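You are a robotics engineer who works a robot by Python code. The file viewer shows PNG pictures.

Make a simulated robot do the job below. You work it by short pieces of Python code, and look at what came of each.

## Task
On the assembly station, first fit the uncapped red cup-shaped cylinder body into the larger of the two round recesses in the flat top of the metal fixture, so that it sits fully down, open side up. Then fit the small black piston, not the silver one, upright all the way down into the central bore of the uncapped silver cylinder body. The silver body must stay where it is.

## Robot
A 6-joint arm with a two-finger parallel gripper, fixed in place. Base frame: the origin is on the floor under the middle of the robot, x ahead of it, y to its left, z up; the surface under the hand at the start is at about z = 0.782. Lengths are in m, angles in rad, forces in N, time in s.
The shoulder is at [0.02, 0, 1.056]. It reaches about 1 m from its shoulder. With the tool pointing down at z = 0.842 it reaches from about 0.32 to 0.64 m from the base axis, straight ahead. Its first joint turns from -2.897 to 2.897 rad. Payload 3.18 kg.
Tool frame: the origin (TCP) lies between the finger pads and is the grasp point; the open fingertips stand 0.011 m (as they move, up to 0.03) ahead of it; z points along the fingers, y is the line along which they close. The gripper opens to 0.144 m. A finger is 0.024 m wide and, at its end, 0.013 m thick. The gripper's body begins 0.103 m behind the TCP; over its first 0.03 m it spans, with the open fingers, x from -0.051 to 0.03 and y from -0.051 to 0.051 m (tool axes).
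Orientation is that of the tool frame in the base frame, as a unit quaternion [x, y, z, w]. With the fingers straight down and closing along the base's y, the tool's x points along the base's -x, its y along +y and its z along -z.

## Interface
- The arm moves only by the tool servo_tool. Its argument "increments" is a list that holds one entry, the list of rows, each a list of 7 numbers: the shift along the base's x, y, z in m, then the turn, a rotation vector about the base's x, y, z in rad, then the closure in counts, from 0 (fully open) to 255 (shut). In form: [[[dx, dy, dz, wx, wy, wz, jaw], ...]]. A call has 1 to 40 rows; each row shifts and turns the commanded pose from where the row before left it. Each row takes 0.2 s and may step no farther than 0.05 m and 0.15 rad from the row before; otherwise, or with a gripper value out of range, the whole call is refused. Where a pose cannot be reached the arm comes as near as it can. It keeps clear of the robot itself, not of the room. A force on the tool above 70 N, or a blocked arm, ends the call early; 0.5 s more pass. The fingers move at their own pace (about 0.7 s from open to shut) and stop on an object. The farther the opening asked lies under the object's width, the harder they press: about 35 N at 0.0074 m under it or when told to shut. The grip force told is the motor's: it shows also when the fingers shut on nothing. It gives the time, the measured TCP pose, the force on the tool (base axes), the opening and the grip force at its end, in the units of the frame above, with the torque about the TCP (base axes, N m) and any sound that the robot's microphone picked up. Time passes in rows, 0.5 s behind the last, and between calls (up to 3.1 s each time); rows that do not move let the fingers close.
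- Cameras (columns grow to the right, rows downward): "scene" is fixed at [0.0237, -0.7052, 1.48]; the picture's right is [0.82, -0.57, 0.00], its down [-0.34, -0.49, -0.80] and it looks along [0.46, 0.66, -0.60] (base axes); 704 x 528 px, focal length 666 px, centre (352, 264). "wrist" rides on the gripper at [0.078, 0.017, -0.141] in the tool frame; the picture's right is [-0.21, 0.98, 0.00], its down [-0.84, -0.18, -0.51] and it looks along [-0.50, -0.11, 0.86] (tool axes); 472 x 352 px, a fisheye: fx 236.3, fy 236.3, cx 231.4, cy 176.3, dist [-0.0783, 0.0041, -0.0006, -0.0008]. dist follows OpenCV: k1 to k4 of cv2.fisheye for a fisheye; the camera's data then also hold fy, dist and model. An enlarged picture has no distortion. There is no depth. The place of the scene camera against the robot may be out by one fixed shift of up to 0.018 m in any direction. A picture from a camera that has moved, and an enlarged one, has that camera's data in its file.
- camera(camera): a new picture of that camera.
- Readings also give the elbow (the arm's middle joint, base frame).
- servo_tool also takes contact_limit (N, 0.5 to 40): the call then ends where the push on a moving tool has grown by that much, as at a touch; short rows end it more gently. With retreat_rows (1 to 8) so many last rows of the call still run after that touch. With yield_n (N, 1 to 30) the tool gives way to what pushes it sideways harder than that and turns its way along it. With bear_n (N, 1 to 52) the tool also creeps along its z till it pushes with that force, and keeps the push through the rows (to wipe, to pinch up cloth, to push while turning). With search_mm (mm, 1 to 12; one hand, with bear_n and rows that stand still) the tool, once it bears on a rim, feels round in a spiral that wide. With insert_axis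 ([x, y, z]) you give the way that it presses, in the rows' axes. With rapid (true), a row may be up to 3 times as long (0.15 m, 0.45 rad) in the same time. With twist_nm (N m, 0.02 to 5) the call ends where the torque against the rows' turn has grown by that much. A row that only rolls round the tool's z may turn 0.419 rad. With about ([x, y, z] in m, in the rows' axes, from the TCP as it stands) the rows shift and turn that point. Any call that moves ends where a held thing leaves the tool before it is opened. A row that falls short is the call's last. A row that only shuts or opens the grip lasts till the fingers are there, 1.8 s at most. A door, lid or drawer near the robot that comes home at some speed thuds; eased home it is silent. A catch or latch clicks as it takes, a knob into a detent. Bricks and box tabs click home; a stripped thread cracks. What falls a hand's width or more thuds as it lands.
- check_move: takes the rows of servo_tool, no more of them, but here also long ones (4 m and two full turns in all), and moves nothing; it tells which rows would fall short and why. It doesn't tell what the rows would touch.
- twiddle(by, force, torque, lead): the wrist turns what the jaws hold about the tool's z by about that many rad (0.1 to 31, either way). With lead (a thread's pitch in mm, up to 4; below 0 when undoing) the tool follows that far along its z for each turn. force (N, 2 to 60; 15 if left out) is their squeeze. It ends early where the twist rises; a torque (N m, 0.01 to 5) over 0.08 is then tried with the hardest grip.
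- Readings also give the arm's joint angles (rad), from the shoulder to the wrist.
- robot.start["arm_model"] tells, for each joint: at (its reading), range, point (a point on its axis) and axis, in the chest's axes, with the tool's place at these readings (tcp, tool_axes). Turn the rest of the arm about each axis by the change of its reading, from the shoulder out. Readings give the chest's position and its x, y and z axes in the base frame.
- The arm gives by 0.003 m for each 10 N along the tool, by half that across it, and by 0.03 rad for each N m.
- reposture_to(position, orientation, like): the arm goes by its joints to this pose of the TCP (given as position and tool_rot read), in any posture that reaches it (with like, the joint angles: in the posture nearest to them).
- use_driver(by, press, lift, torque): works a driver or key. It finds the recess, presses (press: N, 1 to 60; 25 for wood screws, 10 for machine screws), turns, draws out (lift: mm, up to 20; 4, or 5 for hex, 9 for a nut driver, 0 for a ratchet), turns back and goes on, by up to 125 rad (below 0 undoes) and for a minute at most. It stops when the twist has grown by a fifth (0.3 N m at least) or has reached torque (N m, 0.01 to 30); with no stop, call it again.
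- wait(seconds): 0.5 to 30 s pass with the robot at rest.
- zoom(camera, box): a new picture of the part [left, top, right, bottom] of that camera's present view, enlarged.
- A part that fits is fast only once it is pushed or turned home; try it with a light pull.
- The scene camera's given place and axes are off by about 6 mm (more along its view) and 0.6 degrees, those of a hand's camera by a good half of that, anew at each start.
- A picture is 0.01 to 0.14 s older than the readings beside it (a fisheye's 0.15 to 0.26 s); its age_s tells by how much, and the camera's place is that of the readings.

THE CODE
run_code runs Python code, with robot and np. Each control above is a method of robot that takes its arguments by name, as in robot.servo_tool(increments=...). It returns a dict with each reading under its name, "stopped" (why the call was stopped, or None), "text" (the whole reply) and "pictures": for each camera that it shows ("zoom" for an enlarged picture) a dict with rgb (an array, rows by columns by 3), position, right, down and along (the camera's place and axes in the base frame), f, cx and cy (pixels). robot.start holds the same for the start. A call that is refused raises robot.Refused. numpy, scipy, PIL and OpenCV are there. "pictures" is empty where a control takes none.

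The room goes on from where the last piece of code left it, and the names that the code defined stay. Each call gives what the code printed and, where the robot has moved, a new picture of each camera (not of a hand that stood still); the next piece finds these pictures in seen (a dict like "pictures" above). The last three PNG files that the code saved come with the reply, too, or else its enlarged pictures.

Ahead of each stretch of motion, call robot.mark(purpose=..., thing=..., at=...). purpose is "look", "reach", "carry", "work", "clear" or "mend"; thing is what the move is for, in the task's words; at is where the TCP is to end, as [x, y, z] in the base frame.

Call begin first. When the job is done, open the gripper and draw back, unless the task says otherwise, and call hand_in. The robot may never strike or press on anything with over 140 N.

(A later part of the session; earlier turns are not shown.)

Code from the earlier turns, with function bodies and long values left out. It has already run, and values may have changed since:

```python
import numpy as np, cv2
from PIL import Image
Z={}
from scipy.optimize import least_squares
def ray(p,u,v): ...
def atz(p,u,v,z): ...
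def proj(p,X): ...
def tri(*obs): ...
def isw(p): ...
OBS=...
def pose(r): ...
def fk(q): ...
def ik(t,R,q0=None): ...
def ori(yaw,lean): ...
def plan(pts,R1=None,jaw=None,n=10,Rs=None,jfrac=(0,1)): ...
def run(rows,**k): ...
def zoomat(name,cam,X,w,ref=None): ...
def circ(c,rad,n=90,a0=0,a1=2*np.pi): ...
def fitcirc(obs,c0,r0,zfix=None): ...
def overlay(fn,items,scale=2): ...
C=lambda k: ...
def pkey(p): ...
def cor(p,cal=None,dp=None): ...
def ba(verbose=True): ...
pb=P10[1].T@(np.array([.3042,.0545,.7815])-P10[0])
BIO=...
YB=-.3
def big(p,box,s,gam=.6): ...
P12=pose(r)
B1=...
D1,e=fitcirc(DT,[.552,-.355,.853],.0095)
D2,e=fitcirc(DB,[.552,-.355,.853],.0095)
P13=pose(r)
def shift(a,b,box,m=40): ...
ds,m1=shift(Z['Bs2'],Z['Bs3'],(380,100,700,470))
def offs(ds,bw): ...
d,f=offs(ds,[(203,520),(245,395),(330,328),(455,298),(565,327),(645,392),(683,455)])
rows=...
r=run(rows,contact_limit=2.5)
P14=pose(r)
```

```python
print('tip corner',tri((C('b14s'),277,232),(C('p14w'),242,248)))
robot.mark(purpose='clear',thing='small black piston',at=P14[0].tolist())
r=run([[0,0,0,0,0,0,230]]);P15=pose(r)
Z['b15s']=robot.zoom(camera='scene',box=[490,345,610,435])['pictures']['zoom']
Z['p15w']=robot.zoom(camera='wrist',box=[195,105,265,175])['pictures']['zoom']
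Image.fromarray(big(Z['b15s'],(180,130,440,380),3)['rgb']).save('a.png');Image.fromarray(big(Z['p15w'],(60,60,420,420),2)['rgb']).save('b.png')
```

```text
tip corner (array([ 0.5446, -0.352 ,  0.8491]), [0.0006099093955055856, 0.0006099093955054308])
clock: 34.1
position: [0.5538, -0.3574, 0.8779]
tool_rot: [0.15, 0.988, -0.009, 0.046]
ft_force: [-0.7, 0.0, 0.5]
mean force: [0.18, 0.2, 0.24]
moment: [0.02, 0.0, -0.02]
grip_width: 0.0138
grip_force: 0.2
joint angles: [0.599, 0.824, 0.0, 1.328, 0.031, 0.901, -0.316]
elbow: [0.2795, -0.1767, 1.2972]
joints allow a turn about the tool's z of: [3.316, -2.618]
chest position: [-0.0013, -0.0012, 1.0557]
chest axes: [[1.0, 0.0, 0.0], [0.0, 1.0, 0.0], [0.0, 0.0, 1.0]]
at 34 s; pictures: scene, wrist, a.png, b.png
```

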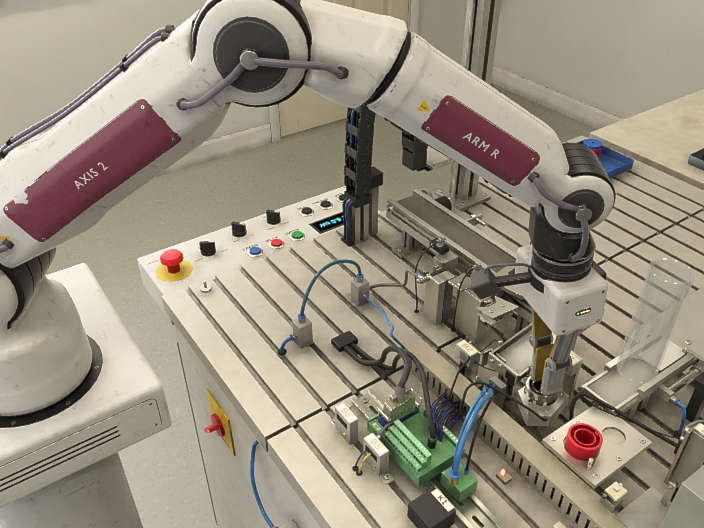

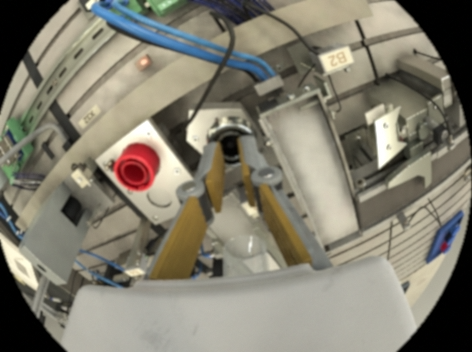

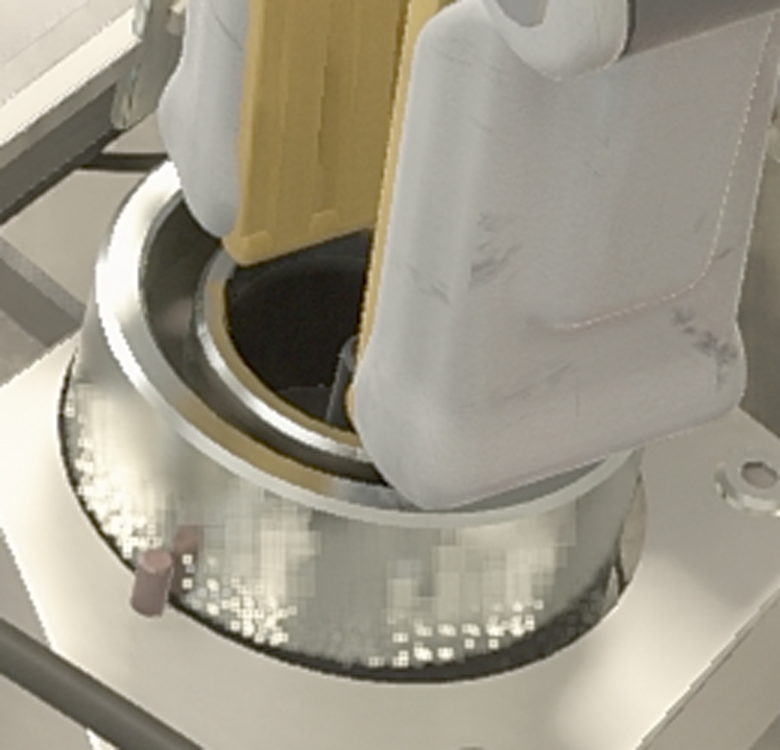

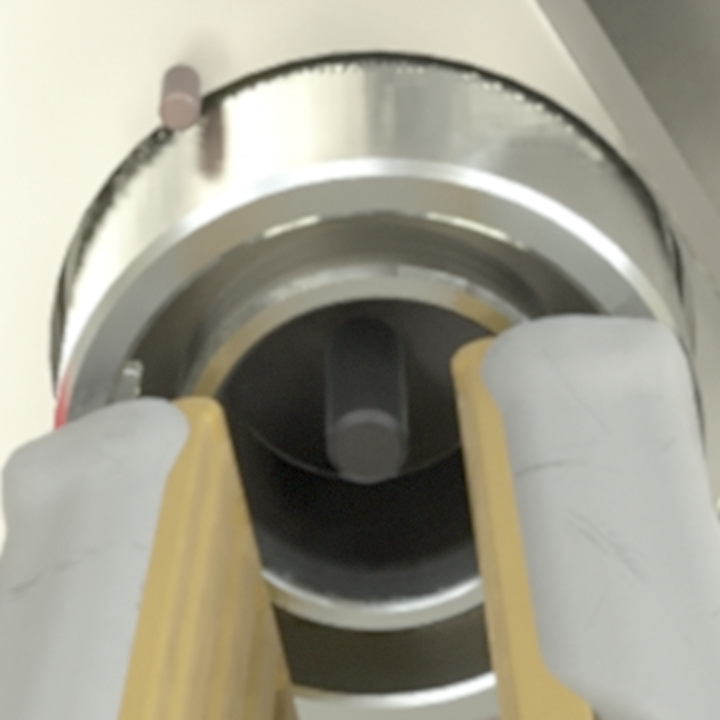

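```python
E=np.array([.505,-.315,.985])
rows=plan([P15[0]+[-.004,.002,.04],E],Rs=[ori(YB,.145),ori(YB,.17)],jaw=0,n=9,jfrac=(.45,1))
ck=robot.check_move(increments=[rows]);print(ck['text'])
if 'every row' in ck['text']:
    robot.mark(purpose='clear',thing='small black piston',at=E.tolist())
    r=run(rows)
    Z['e1']=robot.zoom(camera='scene',box=[490,345,610,435])['pictures']['zoom']
    Z['e2']=robot.zoom(camera='scene',box=[535,385,675,490])['pictures']['zoom']
    zoomat('e3','wrist',[.5524,-.355,.843],50)
```

```text
every row is in reach
clock: 36.3
position: [0.5039, -0.3132, 0.9851]
tool_rot: [0.151, 0.985, -0.012, 0.084]
ft_force: [-1.1, -0.8, 0.5]
moment: [-0.02, 0.0, -0.01]
grip_width: 0.1438
grip_force: 0.0
joint angles: [0.597, 0.503, 0.0, 1.593, 0.065, 0.885, -0.33]
elbow: [0.2041, -0.126, 1.3826]
joints allow a turn about the tool's z of: [3.316, -2.618]
chest position: [-0.0013, -0.0012, 1.0557]
chest axes: [[1.0, 0.0, 0.0], [0.0, 1.0, 0.0], [0.0, 0.0, 1.0]]
at 36 s; pictures: scene, wrist, 103_zoom.png, 104_zoom.png, 106_zoom.png
```

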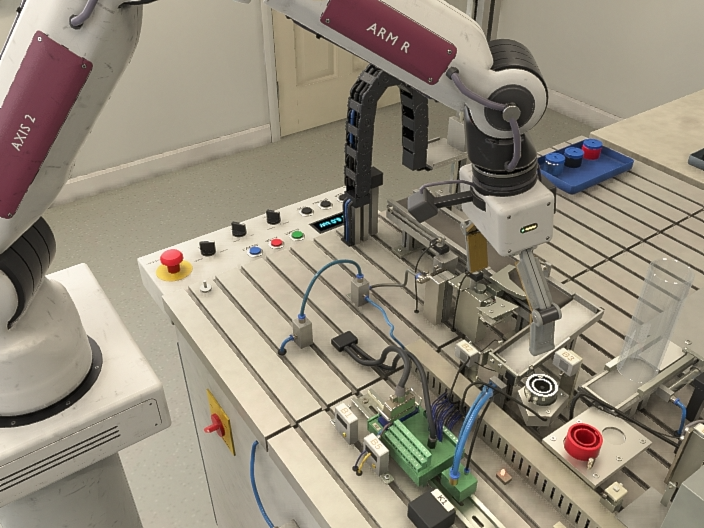

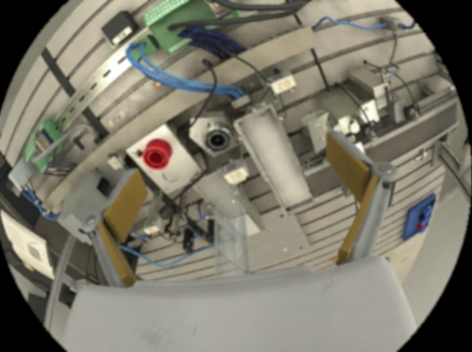

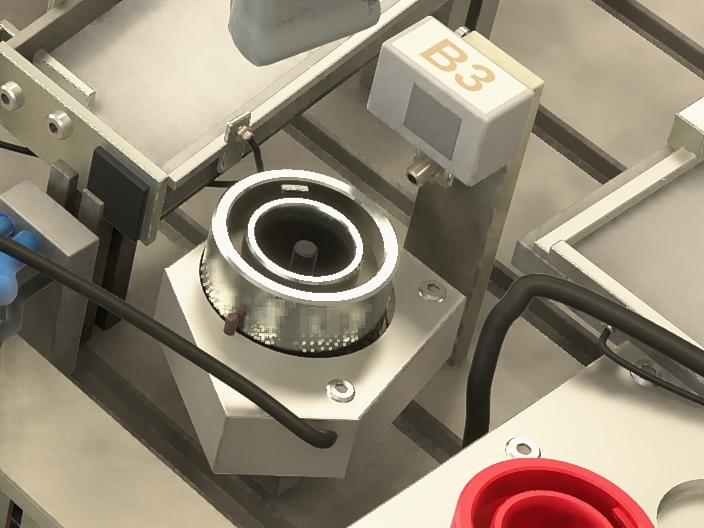

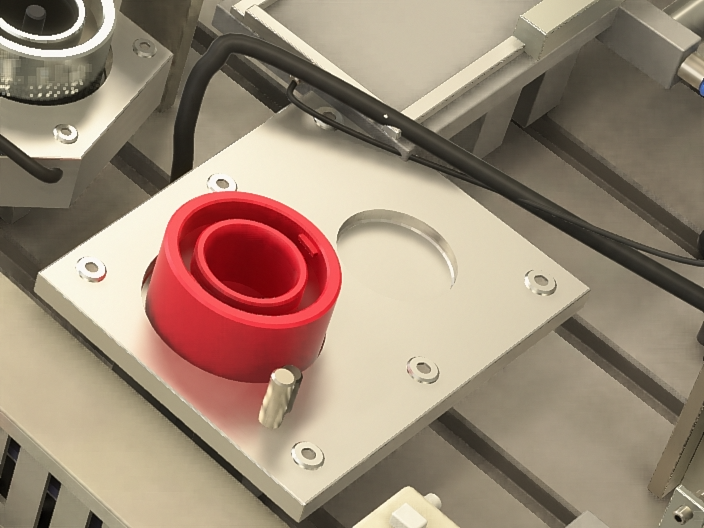

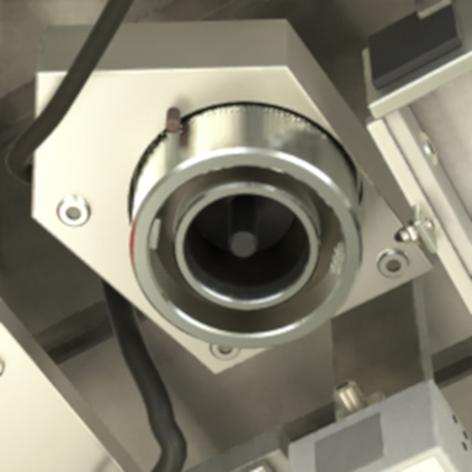

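```python
OBS['bs2'].append((Z['e3'],73,211));OBS['bs3'].append((Z['e3'],394,264));OBS['bpin'].append((Z['e3'],173,125));OBS['bs1'].append((Z['e3'],225,348))
PT=ba(0)
print('rod top',tri((C('e1'),305,249),(C('e3'),243,244)))
print('bore now',fitcirc([(Z['e1'],[(254,234),(356,246),(300,204),(311,277)]),(Z['e3'],[(184,247),(310,247),(247,193),(247,301)])],[.552,-.355,.845],.0108))
print('bore before',fitcirc(BIO,[.552,-.355,.845],.0108))
print('shift px',shift(Z['body'],Z['e1'],(215,168,402,240)))
B=fitcirc(BIO,[.552,-.355,.845],.0108)[0]
for z in (.823,.824,.825,.826): print(z,[round(float(np.linalg.norm(atz(C('b4w'),u,v,z)[:2]-B[:2])),4) for u,v in [(232,245),(178,318),(218,290)]])
```

```text
rod top (array([ 0.552 , -0.3556,  0.8425]), [3.3244984934265585e-05, 3.324498493422405e-05])
bore now (array([ 0.5522, -0.3548,  0.8445,  0.0109]), np.float64(7.880571182902514e-05))
bore before (array([ 0.5524, -0.3553,  0.8449,  0.0108]), np.float64(0.0001922815788972262))
shift px (array([-3,  0]), 0.9709181189537048)
0.823 [0.011, 0.0107, 0.0107]
0.824 [0.0108, 0.0105, 0.0104]
0.825 [0.0106, 0.0104, 0.0102]
0.826 [0.0103, 0.0102, 0.0099]
at 36 s; pictures: none, as the robot has not moved
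```

Request:
hand_in()

```text
Handed in.
```

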